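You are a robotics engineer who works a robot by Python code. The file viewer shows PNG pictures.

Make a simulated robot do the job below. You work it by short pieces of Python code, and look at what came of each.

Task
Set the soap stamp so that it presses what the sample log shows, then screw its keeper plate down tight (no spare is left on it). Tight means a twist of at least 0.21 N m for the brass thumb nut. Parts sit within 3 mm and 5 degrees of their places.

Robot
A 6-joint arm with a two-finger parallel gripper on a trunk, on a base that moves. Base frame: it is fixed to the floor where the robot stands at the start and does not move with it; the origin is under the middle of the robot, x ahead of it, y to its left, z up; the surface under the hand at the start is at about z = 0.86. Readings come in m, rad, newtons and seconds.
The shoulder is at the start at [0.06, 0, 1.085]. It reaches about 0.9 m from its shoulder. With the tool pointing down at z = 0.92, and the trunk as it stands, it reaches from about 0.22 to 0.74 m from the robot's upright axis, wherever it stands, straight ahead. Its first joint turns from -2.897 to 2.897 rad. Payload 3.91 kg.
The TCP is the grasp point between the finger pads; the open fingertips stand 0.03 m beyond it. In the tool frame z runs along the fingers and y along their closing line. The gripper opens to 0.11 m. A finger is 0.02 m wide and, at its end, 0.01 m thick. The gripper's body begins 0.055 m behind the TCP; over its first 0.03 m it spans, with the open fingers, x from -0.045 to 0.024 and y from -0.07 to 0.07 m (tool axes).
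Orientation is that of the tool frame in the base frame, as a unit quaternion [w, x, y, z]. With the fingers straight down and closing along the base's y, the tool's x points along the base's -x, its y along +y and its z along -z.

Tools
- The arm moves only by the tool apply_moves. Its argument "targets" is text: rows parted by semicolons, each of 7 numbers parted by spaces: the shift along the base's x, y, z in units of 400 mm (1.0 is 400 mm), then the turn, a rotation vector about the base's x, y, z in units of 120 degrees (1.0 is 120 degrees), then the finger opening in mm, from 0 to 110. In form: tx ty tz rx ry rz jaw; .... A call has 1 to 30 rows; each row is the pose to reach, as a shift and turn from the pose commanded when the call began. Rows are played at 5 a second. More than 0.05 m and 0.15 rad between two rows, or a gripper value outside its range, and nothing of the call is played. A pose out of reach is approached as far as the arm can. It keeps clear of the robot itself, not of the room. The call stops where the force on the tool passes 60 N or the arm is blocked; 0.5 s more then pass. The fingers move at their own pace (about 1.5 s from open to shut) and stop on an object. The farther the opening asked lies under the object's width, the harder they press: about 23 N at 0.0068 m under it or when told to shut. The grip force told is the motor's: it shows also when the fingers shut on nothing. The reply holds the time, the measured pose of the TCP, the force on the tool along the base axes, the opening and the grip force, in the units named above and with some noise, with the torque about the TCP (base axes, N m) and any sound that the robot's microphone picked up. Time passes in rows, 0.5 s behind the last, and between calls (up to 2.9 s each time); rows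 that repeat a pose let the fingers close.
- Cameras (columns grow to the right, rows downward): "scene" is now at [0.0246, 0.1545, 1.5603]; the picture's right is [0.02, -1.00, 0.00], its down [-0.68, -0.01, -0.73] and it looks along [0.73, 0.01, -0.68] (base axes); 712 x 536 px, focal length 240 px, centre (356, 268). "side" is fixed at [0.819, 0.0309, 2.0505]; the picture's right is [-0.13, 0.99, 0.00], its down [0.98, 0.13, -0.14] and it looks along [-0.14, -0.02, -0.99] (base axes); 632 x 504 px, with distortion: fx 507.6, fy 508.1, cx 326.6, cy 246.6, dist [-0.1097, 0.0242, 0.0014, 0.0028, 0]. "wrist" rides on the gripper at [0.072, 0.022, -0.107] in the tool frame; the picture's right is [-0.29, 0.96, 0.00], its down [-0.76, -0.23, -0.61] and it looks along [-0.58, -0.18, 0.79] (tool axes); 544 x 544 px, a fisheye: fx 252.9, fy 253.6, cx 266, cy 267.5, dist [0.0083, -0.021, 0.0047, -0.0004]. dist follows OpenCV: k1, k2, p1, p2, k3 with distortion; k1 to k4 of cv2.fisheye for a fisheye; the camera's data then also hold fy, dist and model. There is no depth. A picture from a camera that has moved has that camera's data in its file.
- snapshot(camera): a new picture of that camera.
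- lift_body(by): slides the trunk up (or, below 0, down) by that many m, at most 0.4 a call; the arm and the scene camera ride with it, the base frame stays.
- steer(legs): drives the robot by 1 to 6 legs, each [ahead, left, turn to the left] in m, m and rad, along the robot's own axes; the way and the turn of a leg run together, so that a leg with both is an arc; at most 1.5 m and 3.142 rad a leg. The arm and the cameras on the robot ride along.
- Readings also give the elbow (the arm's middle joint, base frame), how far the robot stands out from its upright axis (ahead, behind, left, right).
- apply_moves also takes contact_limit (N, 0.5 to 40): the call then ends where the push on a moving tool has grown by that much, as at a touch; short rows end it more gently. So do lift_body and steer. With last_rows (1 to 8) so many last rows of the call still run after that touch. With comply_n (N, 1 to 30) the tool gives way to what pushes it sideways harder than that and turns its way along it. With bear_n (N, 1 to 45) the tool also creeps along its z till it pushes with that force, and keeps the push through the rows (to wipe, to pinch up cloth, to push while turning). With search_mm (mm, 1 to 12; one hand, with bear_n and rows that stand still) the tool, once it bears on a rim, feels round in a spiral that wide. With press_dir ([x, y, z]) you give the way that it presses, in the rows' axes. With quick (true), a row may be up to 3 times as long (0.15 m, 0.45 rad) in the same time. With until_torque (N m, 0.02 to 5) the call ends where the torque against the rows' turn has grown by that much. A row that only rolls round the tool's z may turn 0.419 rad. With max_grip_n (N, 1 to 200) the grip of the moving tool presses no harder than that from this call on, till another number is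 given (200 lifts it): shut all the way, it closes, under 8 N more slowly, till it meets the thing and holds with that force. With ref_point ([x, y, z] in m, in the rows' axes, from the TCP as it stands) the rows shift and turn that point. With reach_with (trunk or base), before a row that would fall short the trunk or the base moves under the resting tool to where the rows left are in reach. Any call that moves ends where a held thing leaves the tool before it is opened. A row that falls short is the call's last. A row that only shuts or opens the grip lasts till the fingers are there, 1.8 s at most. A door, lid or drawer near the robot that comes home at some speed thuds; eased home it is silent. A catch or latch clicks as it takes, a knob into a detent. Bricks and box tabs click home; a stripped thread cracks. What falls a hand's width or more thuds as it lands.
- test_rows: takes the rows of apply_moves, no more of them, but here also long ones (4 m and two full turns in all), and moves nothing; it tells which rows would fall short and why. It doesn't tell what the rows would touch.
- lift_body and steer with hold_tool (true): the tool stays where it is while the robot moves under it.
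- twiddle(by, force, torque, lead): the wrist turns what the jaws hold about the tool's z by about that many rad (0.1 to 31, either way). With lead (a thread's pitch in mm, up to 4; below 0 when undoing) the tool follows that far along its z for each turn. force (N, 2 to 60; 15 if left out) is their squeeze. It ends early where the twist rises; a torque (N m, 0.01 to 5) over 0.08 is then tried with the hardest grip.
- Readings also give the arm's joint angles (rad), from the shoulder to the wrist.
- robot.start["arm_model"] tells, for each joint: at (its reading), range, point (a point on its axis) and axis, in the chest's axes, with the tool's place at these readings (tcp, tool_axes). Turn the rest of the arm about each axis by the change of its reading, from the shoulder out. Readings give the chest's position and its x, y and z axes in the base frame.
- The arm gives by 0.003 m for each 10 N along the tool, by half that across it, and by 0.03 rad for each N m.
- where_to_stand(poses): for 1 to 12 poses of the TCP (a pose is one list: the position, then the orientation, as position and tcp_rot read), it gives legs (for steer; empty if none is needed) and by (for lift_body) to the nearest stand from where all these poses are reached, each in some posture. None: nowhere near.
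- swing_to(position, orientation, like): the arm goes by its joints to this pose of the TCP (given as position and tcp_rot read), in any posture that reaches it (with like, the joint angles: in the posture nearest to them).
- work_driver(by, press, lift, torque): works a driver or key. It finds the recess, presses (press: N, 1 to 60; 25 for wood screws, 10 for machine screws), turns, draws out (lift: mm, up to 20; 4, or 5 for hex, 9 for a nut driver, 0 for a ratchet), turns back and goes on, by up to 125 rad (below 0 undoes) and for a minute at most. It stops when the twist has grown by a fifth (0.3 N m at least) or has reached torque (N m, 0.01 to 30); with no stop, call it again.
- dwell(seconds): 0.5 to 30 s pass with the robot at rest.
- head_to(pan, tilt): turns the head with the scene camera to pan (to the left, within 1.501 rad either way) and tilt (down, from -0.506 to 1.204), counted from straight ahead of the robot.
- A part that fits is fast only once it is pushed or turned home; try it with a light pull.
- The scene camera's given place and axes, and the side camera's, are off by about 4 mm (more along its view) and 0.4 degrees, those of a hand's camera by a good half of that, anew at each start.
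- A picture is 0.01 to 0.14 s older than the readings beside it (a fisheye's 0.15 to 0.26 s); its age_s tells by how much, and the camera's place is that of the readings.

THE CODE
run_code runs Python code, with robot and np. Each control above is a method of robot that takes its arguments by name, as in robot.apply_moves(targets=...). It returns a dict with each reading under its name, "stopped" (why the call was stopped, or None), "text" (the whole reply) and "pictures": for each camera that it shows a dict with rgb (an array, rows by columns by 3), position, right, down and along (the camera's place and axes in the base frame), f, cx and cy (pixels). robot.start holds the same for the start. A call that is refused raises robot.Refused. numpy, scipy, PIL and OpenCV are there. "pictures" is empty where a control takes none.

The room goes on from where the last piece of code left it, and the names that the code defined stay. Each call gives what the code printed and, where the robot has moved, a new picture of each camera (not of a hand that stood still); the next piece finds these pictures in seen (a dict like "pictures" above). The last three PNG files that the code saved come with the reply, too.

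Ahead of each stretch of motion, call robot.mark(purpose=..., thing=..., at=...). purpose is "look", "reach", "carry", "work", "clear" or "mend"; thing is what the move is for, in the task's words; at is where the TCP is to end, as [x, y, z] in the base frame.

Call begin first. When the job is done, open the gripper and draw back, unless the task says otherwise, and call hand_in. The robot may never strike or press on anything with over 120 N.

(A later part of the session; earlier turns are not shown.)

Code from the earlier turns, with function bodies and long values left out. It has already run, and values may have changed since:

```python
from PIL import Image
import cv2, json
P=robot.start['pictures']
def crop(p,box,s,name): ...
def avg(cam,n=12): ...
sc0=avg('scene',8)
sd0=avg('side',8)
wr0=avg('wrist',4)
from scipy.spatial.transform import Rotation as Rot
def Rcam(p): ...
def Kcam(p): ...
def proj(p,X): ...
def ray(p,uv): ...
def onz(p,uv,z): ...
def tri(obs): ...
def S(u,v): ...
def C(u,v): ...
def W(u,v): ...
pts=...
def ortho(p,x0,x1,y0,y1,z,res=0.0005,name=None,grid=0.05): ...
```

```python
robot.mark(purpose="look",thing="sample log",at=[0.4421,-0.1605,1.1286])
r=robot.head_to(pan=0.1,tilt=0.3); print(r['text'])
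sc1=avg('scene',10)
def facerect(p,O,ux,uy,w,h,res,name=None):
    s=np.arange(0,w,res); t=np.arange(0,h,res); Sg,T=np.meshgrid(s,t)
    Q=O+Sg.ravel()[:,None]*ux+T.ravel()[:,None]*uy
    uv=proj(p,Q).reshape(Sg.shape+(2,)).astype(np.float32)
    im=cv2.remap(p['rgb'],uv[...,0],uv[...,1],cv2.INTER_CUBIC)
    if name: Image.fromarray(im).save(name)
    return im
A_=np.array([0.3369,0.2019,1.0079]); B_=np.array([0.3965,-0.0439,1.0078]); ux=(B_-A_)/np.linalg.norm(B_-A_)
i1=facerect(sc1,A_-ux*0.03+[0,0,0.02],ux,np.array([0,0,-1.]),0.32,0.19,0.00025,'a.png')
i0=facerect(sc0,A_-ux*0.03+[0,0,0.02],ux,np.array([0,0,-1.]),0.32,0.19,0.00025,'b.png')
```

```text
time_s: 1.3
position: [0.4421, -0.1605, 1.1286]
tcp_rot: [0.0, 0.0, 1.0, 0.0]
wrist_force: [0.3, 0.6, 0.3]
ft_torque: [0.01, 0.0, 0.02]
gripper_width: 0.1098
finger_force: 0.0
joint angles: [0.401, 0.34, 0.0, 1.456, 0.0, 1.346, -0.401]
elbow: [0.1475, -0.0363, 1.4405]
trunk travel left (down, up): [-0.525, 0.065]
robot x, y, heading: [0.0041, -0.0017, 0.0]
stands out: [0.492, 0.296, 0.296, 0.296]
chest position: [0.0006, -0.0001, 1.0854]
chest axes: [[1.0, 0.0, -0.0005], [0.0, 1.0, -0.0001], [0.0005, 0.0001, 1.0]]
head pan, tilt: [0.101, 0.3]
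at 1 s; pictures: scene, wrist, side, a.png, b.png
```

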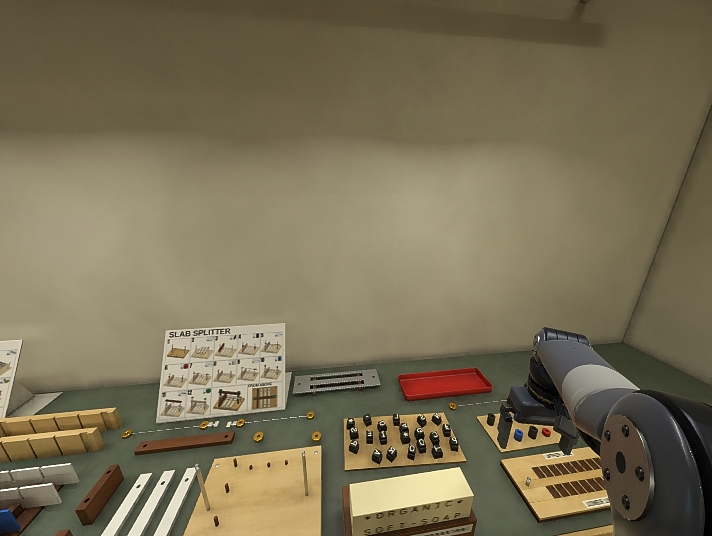

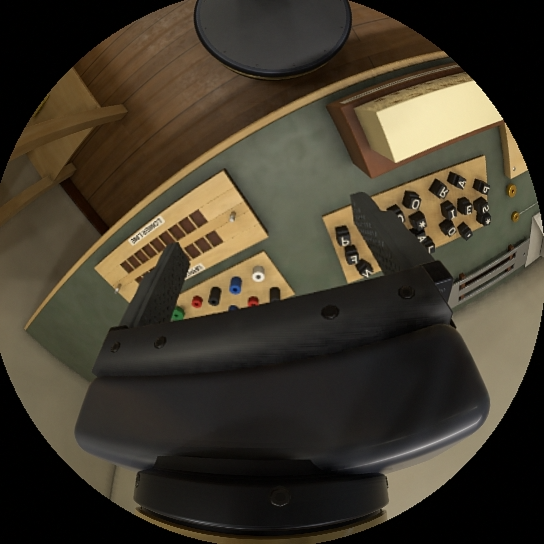

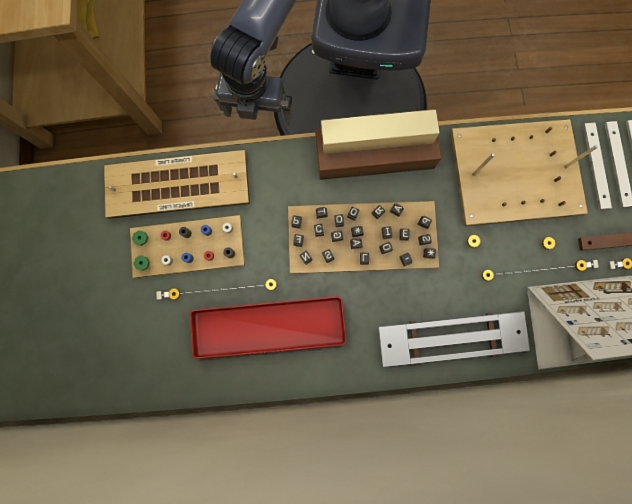

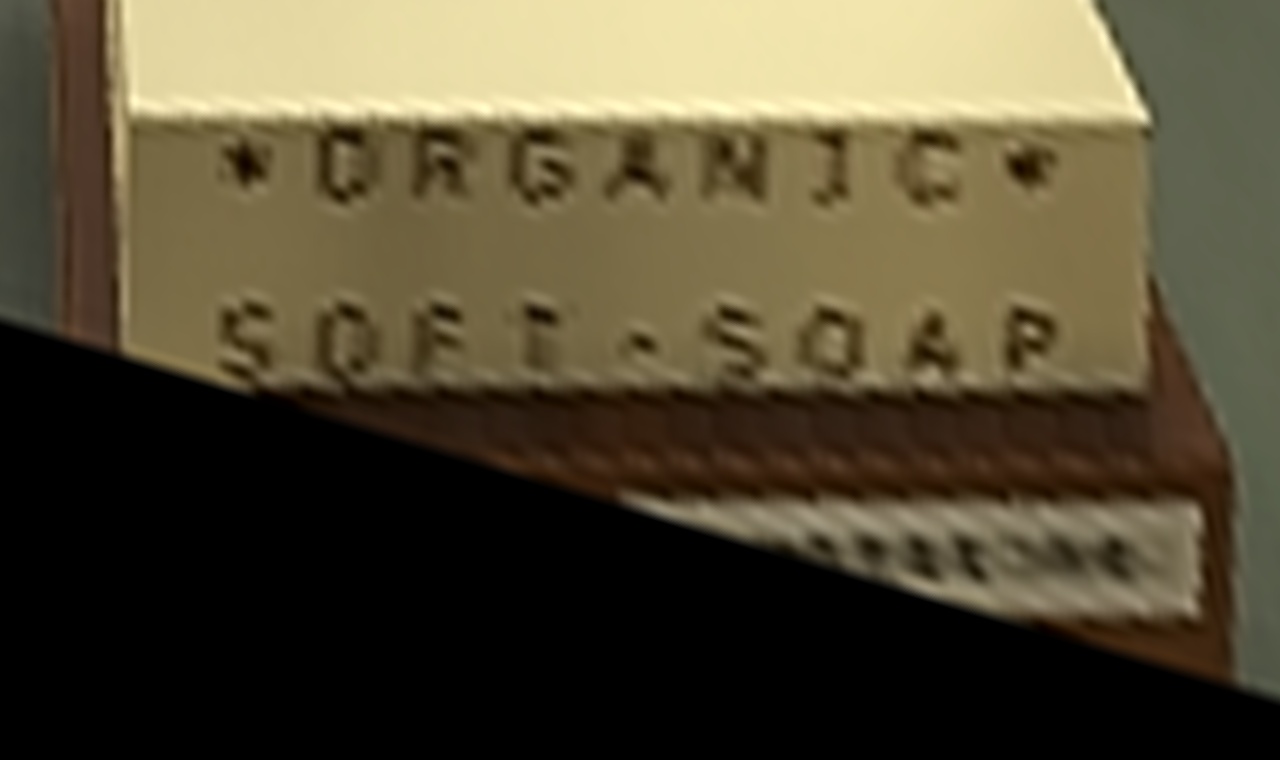

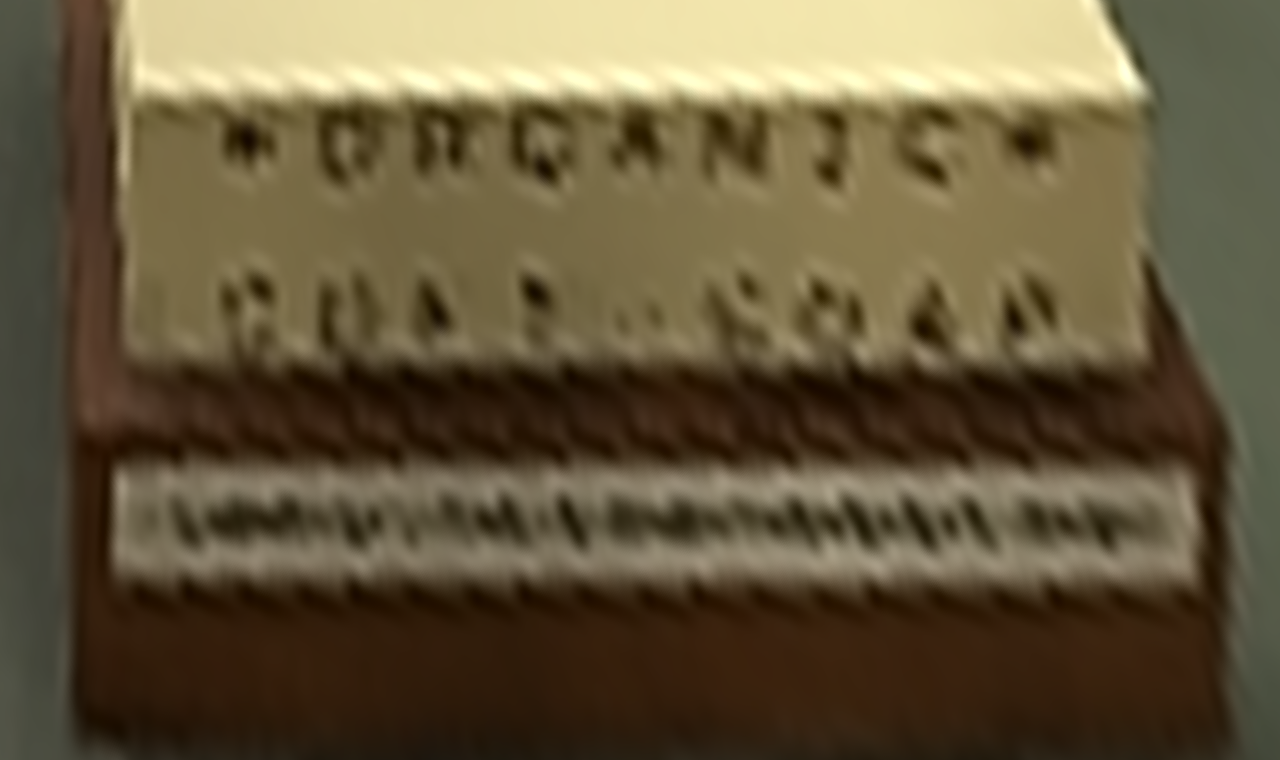

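```python
AM=robot.start['arm_model']
def fk(q,chest=np.array([0.0006,-0.0001,1.0854]),Rc=np.eye(3)):
    R=np.eye(3); t=np.zeros(3); pts=[]
    for i in range(7):
        ax=np.array(AM['axis'][i]); pt=np.array(AM['point'][i]); pts.append(chest+Rc@(R@pt+t))
        if np.linalg.norm(ax)<.1: continue
        Ri=Rot.from_rotvec(ax/np.linalg.norm(ax)*(q[i]-AM['at'][i])).as_matrix()
        t=t+R@(pt-Ri@pt); R=R@Ri
    return chest+Rc@(R@np.array(AM['tcp'])+t), Rc@R@np.array(AM['tool_axes']).T, pts
for j4 in [0.035,0.1,0.2,0.3,0.5,0.8]:
    q=list(AM['at']); q[3]=j4; p,R,pts=fk(q); print(j4,np.linalg.norm(pts[5]-pts[1]))
print('legs',onz(sc0,[[381.5,424],[392,425.5],[221,470],[222,456],[210,470]],0))
print('edge',onz(sc0,[[0,450],[200,410],[400,366],[510,342]],0.863))
print('trunk plate', tri([(sd0,np.array([313,52])),(sc0,np.array([443,438]))]), tri([(sd0,np.array([419,66])),(sc0,np.array([349,446]))]))
crop(sd0,(260,0,460,150),6,'a.png'); crop(sc0,(300,360,560,536),5,'b.png')
ortho(sd0,0.52,0.73,-0.1,0.28,0.895,0.00025,'c.png')
```

```text
0.035 0.6988183668031916
0.1 0.6961056226259813
0.2 0.6905001824963326
0.3 0.683171774764927
0.5 0.6634239947656251
0.8 0.6214785779317694
legs [[ 0.4167  0.0182  0.    ]
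 [ 0.4105 -0.0401  0.    ]
 [ 0.2032  0.8332  0.    ]
 [ 0.2588  0.8519  0.    ]
 [ 0.2022  0.8882  0.    ]]
edge [[ 0.1312  0.9918  0.863 ]
 [ 0.223   0.564   0.863 ]
 [ 0.3493  0.03    0.863 ]
 [ 0.434  -0.3307  0.863 ]]
trunk plate (array([ 0.1677, -0.0729,  0.8699]), [array([7.6, 3.7]), array([9.5, 2.2])]) (array([0.1546, 0.1759, 0.8579]), [array([-1. , -0.2]), array([-1. , -0.2])])
at 1 s; pictures: a.png, b.png, c.png
```

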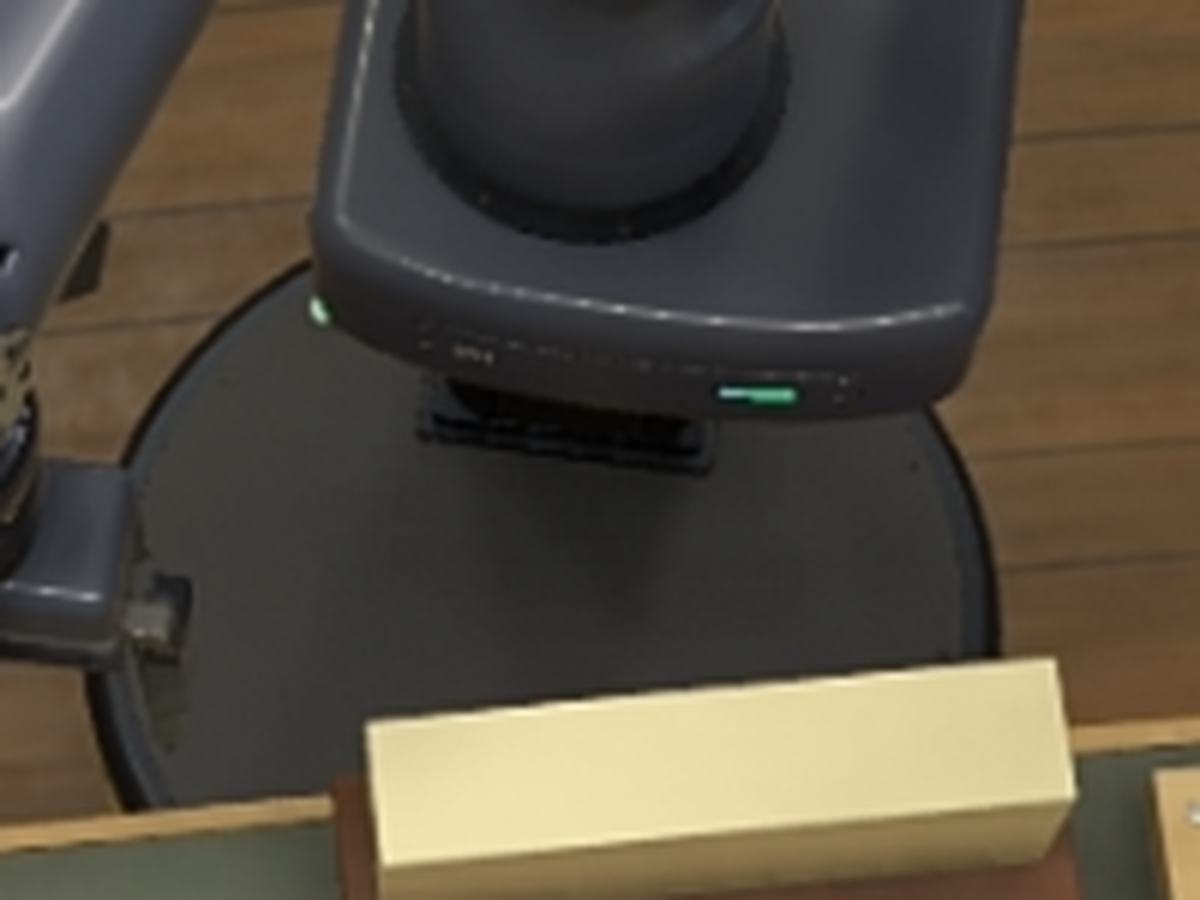

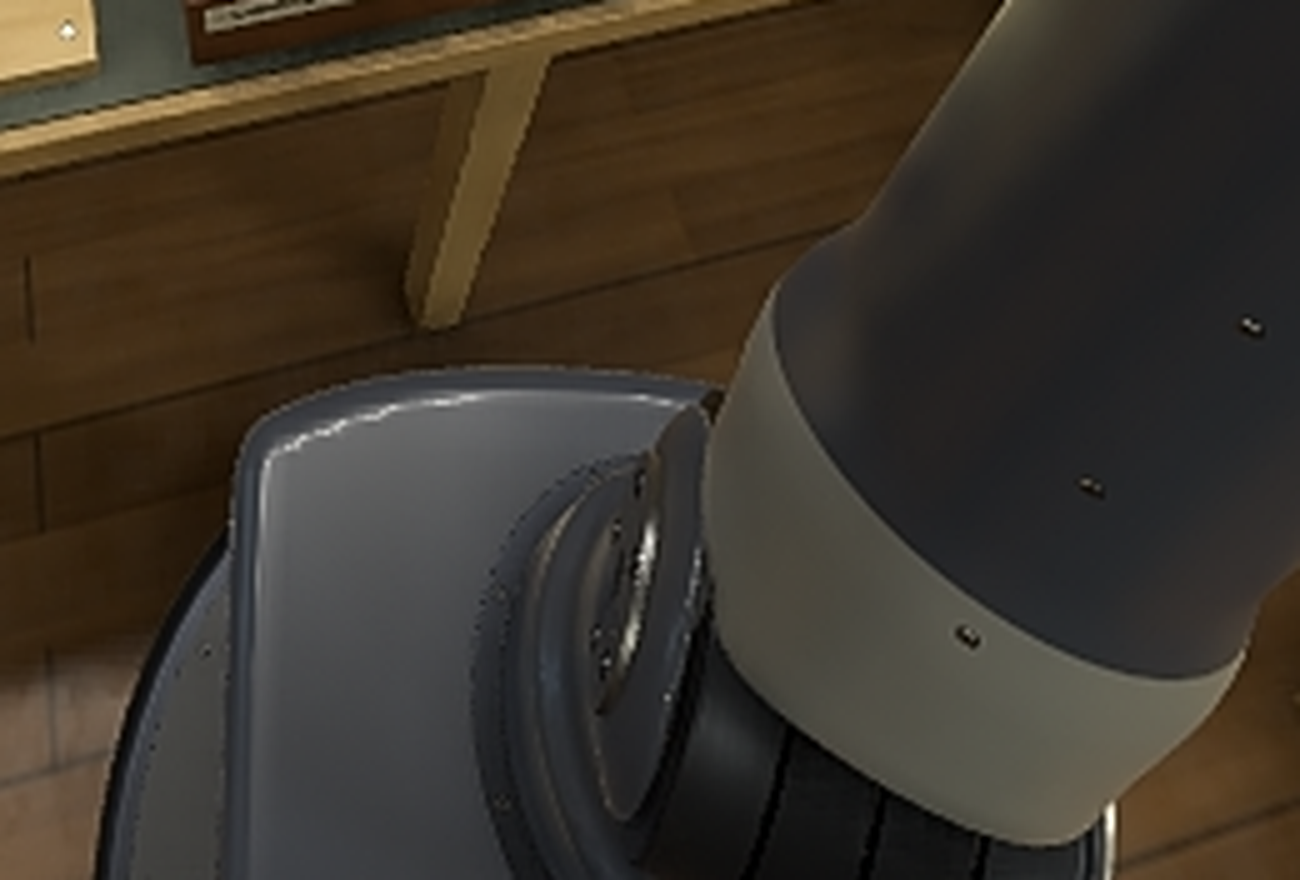

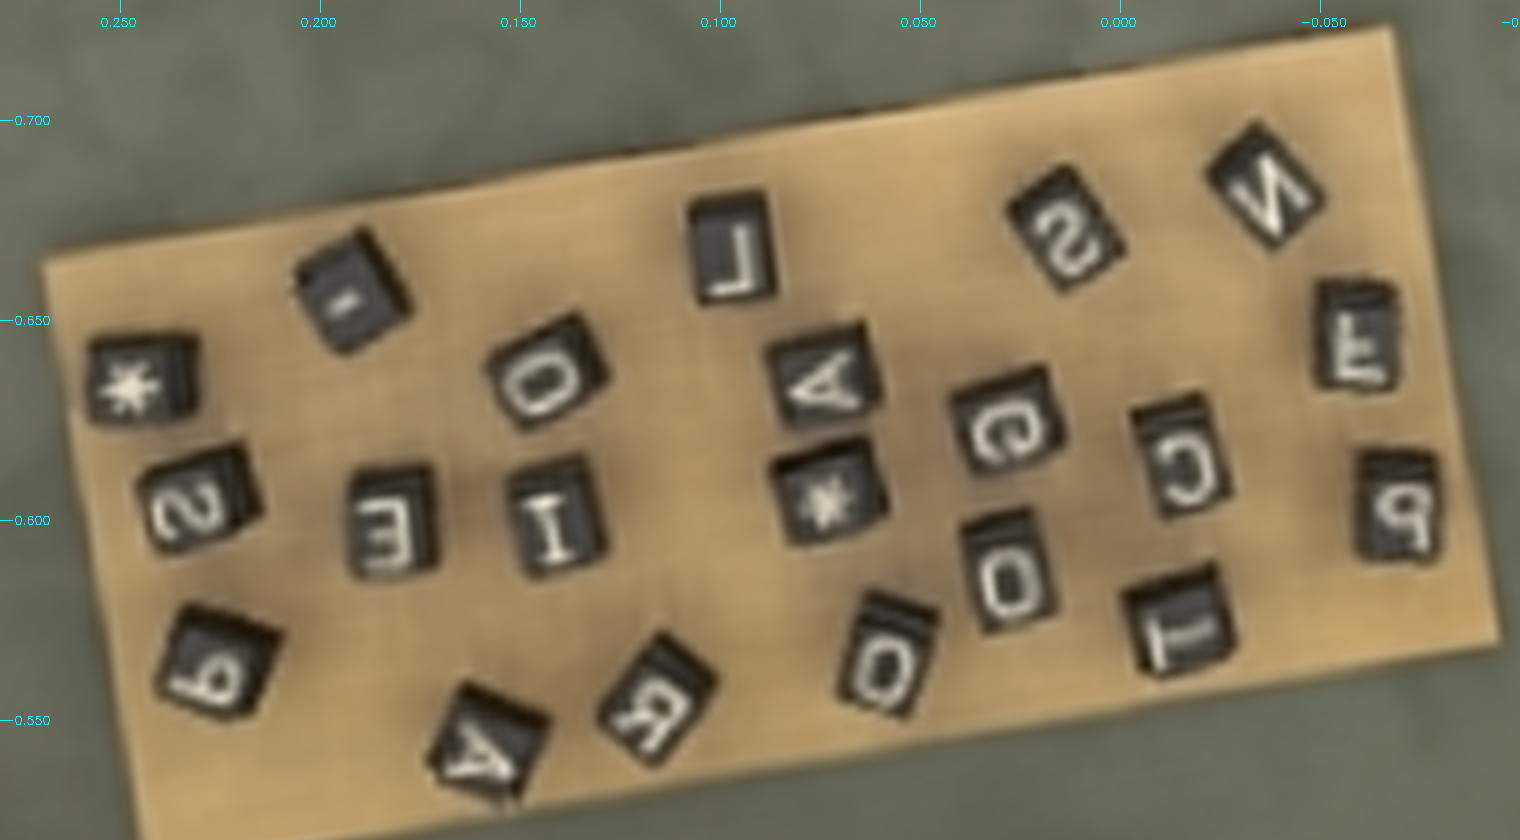

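```python
LOG=[]; ST={}
def upd(r):
    ST['r']=r; ST['p']=np.array(r['position']); q=r['tcp_rot']; ST['R']=Rot.from_quat([q[1],q[2],q[3],q[0]]); ST['w']=r['gripper_width']; LOG.append(r['text']); return r
R0=Rot.from_quat([0,1,0,0])
def Ry(psi): return Rot.from_euler('z',psi,degrees=True)*R0
def yaw_of(R):
    m=R.as_matrix(); return np.degrees(np.arctan2(-m[0,1],m[1,1]))
def brief(r):
    R=ST['R']; tz=R.as_matrix()[:,2]
    print('t',r['time_s'],'p',r['position'],'yaw %.2f'%yaw_of(R),'lean',np.round(np.degrees(tz[:2]),2),'F',r['wrist_force'],'T',r['ft_torque'],'w',r['gripper_width'],'gf',r['finger_force'],'stop',r['stopped'])
    known=('time_s','position','tcp_rot','wrist_force','ft_torque','gripper_width','finger_force','joint angles','elbow','trunk travel','robot x','stands out','chest','head pan')
    for l in r['text'].split('\n'):
        if not l.startswith(known): print('  >>',l)
upd(r)
robot.mark(purpose="reach",thing="letters of the soap stamp",at=[0.497,-0.2305,1.1286])
r=upd(robot.steer(legs=[[0.055,-0.07,0.0]])); print(r['text'])
r=upd(robot.head_to(pan=-0.3,tilt=0.62)); brief(r)
VIEWS=[]
def look(n=3,tag=''):
    p=avg('wrist',n); p['tp']=ST['p'].copy(); p['tR']=ST['R']; p['w']=ST['w']; p['tag']=tag; VIEWS.append(p); return p
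wr0['tp']=np.array(robot.start['position']); wr0['tR']=R0; wr0['w']=0.11; wr0['tag']='start'; VIEWS.append(wr0)
v=look(4,'after drive'); print({a:b for a,b in v.items() if a not in('rgb','flt')})
print(robot.snapshot(camera='wrist').keys())
crop(v,(60,60,544,360),3,'a.png')
```

```text
time_s: 2.7
position: [0.4963, -0.2289, 1.1298]
tcp_rot: [-0.001, 0.0, 1.0, 0.0]
wrist_force: [0.2, 0.3, -0.5]
ft_torque: [0.0, -0.05, -0.01]
gripper_width: 0.1098
finger_force: 0.1
joint angles: [0.401, 0.34, 0.0, 1.456, 0.0, 1.346, -0.401]
elbow: [0.2007, -0.1059, 1.4387]
trunk travel left (down, up): [-0.525, 0.065]
robot x, y, heading: [0.0531, -0.0644, -0.0]
stands out: [0.493, 0.296, 0.296, 0.296]
chest position: [0.0553, -0.0669, 1.0835]
chest axes: [[1.0, 0.0, -0.0006], [0.0, 1.0, 0.0], [0.0006, 0.0, 1.0]]
head pan, tilt: [0.101, 0.3]
t 4.0 p [0.4962, -0.2289, 1.1299] yaw -0.00 lean [-0.11  0.  ] F [0.3, -0.5, -0.4] T [0.02, 0.0, -0.02] w 0.1098 gf 0.2 stop None
{'position': array([ 0.4248, -0.2047,  1.2357]), 'right': array([ 0.2908,  0.9568, -0.0003]), 'down': array([ 0.7608, -0.2311,  0.6064]), 'along': array([ 0.5801, -0.1766, -0.7952]), 'f': 252.9, 'cx': 266.0, 'cy': 267.5, 'fy': 253.6, 'dist': array([ 0.0083, -0.021 ,  0.0047, -0.0004]), 'model': 'fisheye', 'age_s': 0.172, 'tp': array([ 0.4962, -0.2289,  1.1299]), 'tR': Rotation.from_matrix(array([[-1.   ,  0.   , -0.002],
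                            [ 0.   ,  1.   ,  0.   ],
                            [ 0.002,  0.   , -1.   ]])), 'w': 0.1098, 'tag': 'after drive'}
dict_keys(['stopped', 'text', 'taken', 'pictures'])
at 4 s; pictures: scene, wrist, side, a.png
```

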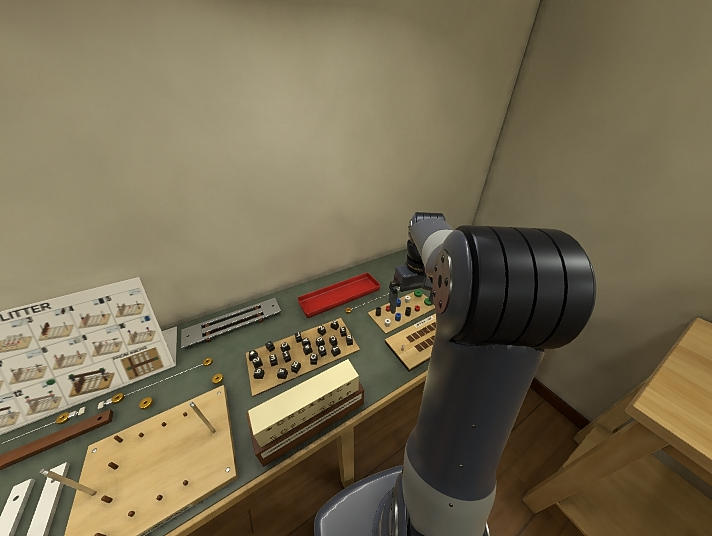

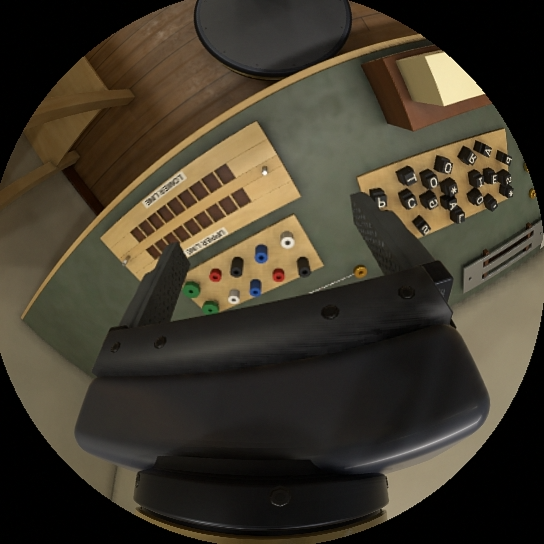

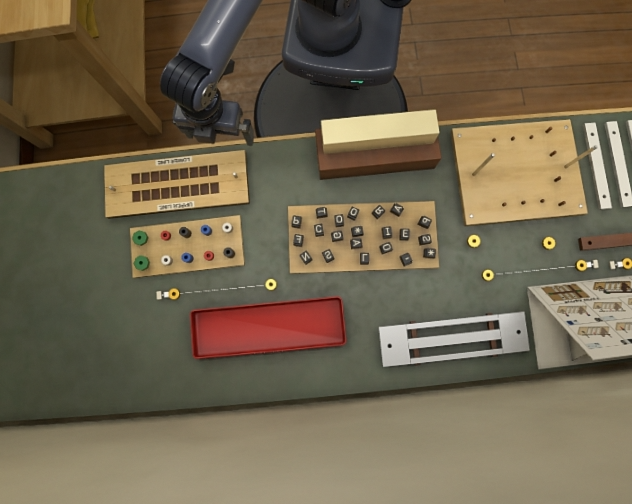

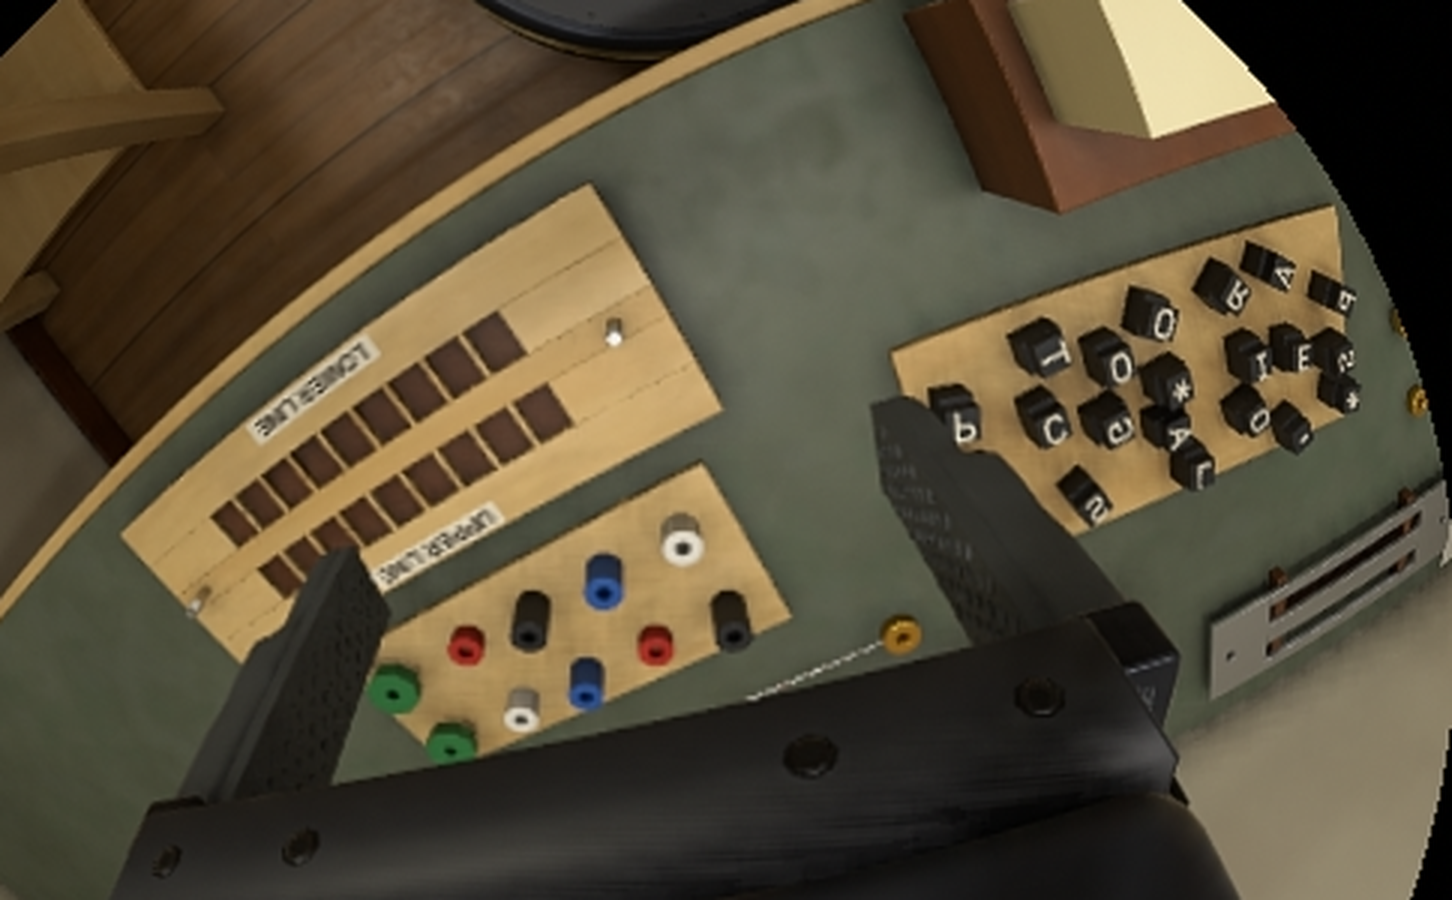

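```python
CMD={'p':ST['p'].copy(),'R':Ry(0),'psi':0.0,'jaw':110.0}
def rows_txt(poses):
    out=[]
    for p,R,j in poses:
        d=(np.asarray(p)-CMD['p'])/0.4; rv=(R*CMD['R'].inv()).as_rotvec()/np.radians(120)
        out.append(' '.join('%.6f'%x for x in list(d)+list(rv))+' %.2f'%j)
    return '; '.join(out)
def smooth_path(pts,rad=0.04):
    pts=[np.asarray(p,float) for p in pts]; out=[pts[0]]
    for i in range(1,len(pts)-1):
        a,b,c=pts[i-1],pts[i],pts[i+1]; la=np.linalg.norm(b-a); lc=np.linalg.norm(c-b)
        if la<1e-6 or lc<1e-6: continue
        ra=min(rad,la*0.5); rc=min(rad,lc*0.5); s=b+(a-b)/la*ra; e=b+(c-b)/lc*rc
        for t in np.linspace(0,1,15): out.append((1-t)**2*s+2*t*(1-t)*b+t*t*e)
    out.append(pts[-1]); out=np.array(out)
    L=np.r_[0,np.cumsum(np.linalg.norm(np.diff(out,axis=0),axis=1))]
    s=np.linspace(0,L[-1],400); return np.stack([np.interp(s,L,out[:,k]) for k in range(3)],1),s
def plan(pts,psi=None,jaw=None,vmax=0.042,wmax=0.135,acc=0.012,rad=0.04,turn_from=0.0,turn_end=0.0,jaw_from=0.0):
    psi=CMD['psi'] if psi is None else psi; jaw=CMD['jaw'] if jaw is None else jaw
    P,s=smooth_path([CMD['p']]+list(pts),rad); L=s[-1]
    u=np.clip((s-turn_from)/max(L-turn_from-turn_end,1e-6),0,1); u=0.5*u+0.5*(u*u*(3-2*u))
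    ps=CMD['psi']+(psi-CMD['psi'])*u
    ds=np.diff(s); dpsi=np.abs(np.radians(np.diff(ps))); sm=(s[1:]+s[:-1])/2
    v=np.minimum(vmax,np.sqrt(2*acc*np.minimum(sm,L-sm))+0.002)
    dt=np.maximum(ds/v,dpsi/wmax); T=np.r_[0,np.cumsum(dt)]; n=max(1,int(np.ceil(T[-1])))
    poses=[]; psis=[]
    for t in np.linspace(0,T[-1],n+1)[1:]:
        p=np.array([np.interp(t,T,P[:,k]) for k in range(3)]); a=np.interp(t,T,ps)
        poses.append((p,Ry(a),jaw if np.interp(t,T,s)>=jaw_from else CMD['jaw'])); psis.append(a)
    return poses,psis
HIST=[]
def play(poses,psis,quiet=False,**kw):
    i=0
    while i<len(poses):
        k=min(30,len(poses)-i)
        while abs(psis[i+k-1]-CMD['psi'])>175: k-=1
        r=upd(robot.apply_moves(targets=rows_txt(poses[i:i+k]),**kw)); i+=k
        CMD.update(p=np.array(poses[i-1][0]),R=poses[i-1][1],psi=psis[i-1],jaw=poses[i-1][2])
        if r['stopped']: break
    HIST.append((CMD['p'].copy(),CMD['psi'],ST['p'].copy(),ST['R'],r))
    if not quiet: brief(r); print('  rows',len(poses),'meas-cmd mm',np.round((ST['p']-CMD['p'])*1e3,1),'q',r['joint angles'])
    return r
def go(pts,psi=None,jaw=None,kw={},**k):
    poses,psis=plan(pts,psi,jaw,**k); return play(poses,psis,**kw)
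robot.mark(purpose="reach",thing="letter P",at=[0.602,-0.071,0.912])
r=go([[0.597,-0.08,1.01]],psi=-92,jaw=36)
v=look(4,'approach P'); print(v['position'],Rcam(v).T)
print('cam in tool',ST['R'].inv().apply(v['position']-ST['p']), 'by cmd',CMD['R'].inv().apply(v['position']-CMD['p']))
crop(v,(60,20,480,350),3.5,'a.png')
ortho(v,0.52,0.73,-0.1,0.2,0.895,0.0002,'b.png')
```

```text
t 7.7 p [0.5956, -0.0793, 1.0084] yaw -91.78 lean [-0.32  0.01] F [0.3, 1.4, -0.5] T [-0.02, 0.0, -0.03] w 0.0357 gf 0.1 stop None
  >> joints allow a turn about the tool's z of: [1.396, -4.538]
  rows 14 meas-cmd mm [-1.4  0.7 -1.6] q [0.026, 0.648, 0.0, 1.395, 0.0, 1.103, 1.576]
[ 0.6205 -0.0079  1.1152] [[ 0.9478 -0.319  -0.0057]
 [-0.2496 -0.7526  0.6093]
 [-0.1986 -0.5761 -0.7929]]
cam in tool [ 0.0721  0.0221 -0.1069] by cmd [ 0.0729  0.021  -0.1052]
at 8 s; pictures: scene, wrist, side, a.png, b.png
```

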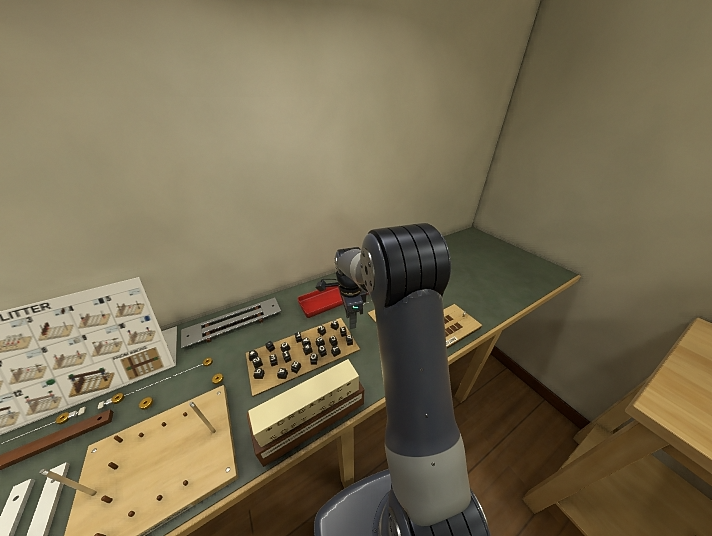

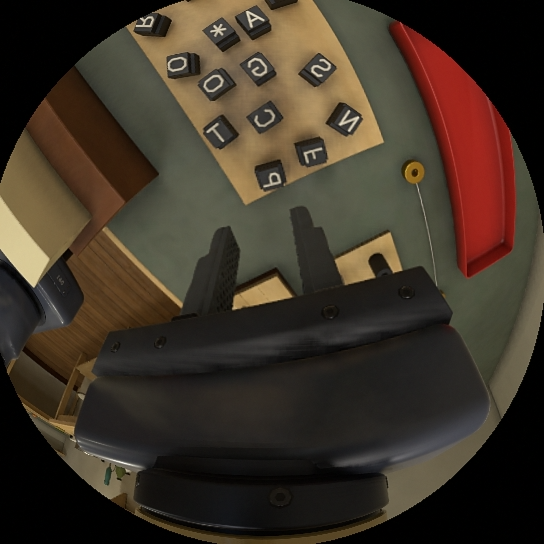

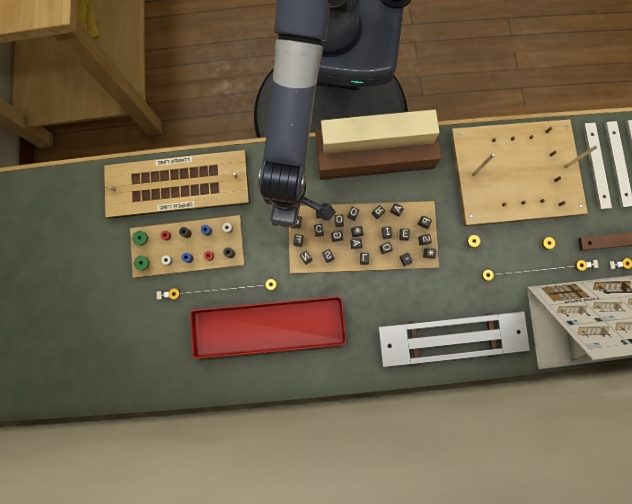

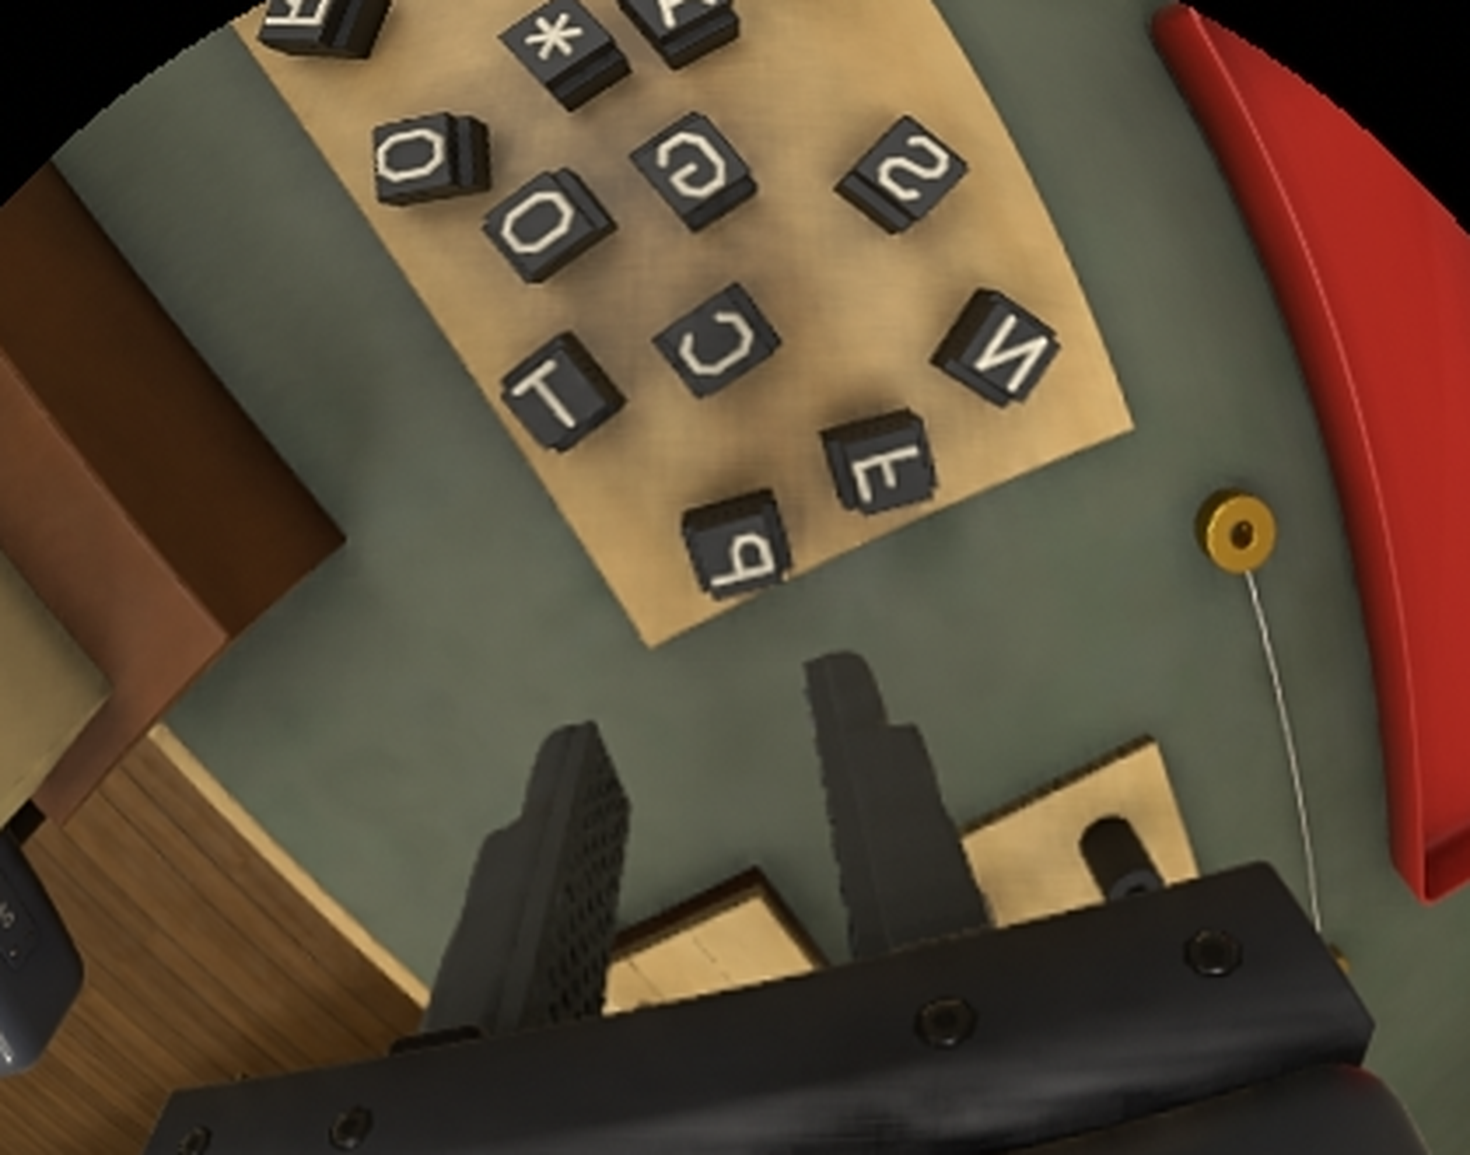

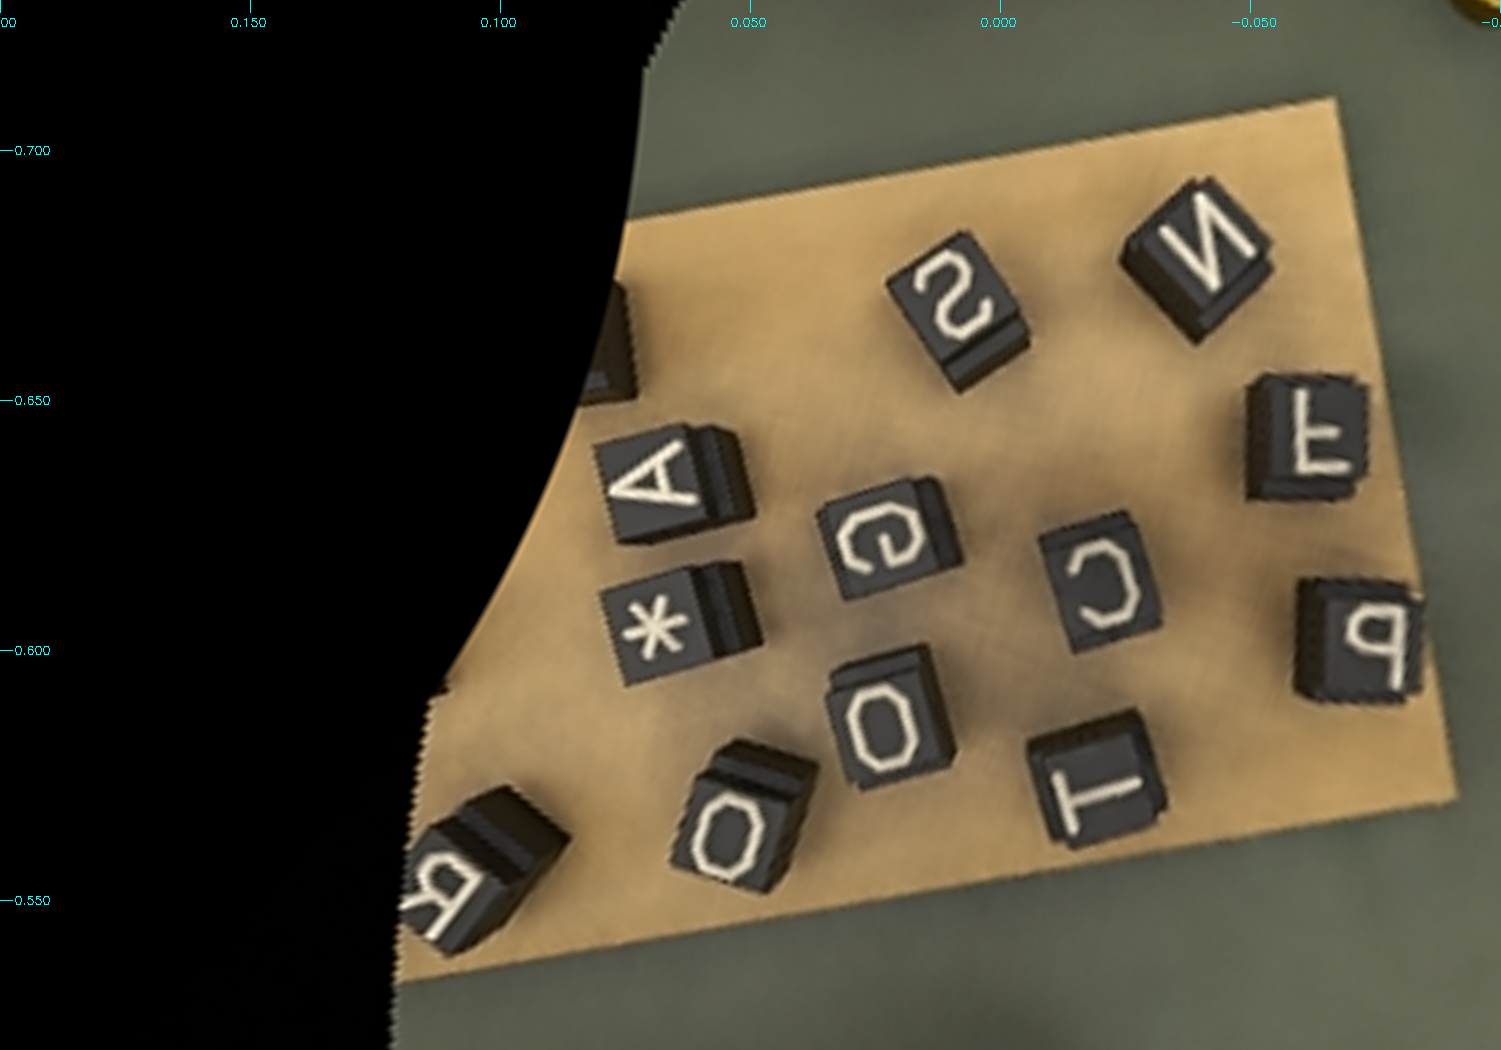

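```python
v0,v1,v2=VIEWS[0],VIEWS[1],VIEWS[2]
def multi_ortho(vs,x0,x1,y0,y1,z,res,name,axis=1):
    ims=[ortho(p,x0,x1,y0,y1,z,res,None,0.01 if (x1-x0)<0.12 else 0.05) for p in vs]
    Image.fromarray(np.concatenate(ims,axis)).save(name)
multi_ortho([v0,v1,v2],0.54,0.64,-0.1,-0.0,0.895,0.0002,'a.png')
multi_ortho([v0,v1],0.43,0.66,-0.57,-0.18,0.878,0.0003,'b.png',0)
crop(v2,(150,10,380,200),7,'c.png')
```

```text
at 8 s; pictures: a.png, b.png, c.png
```

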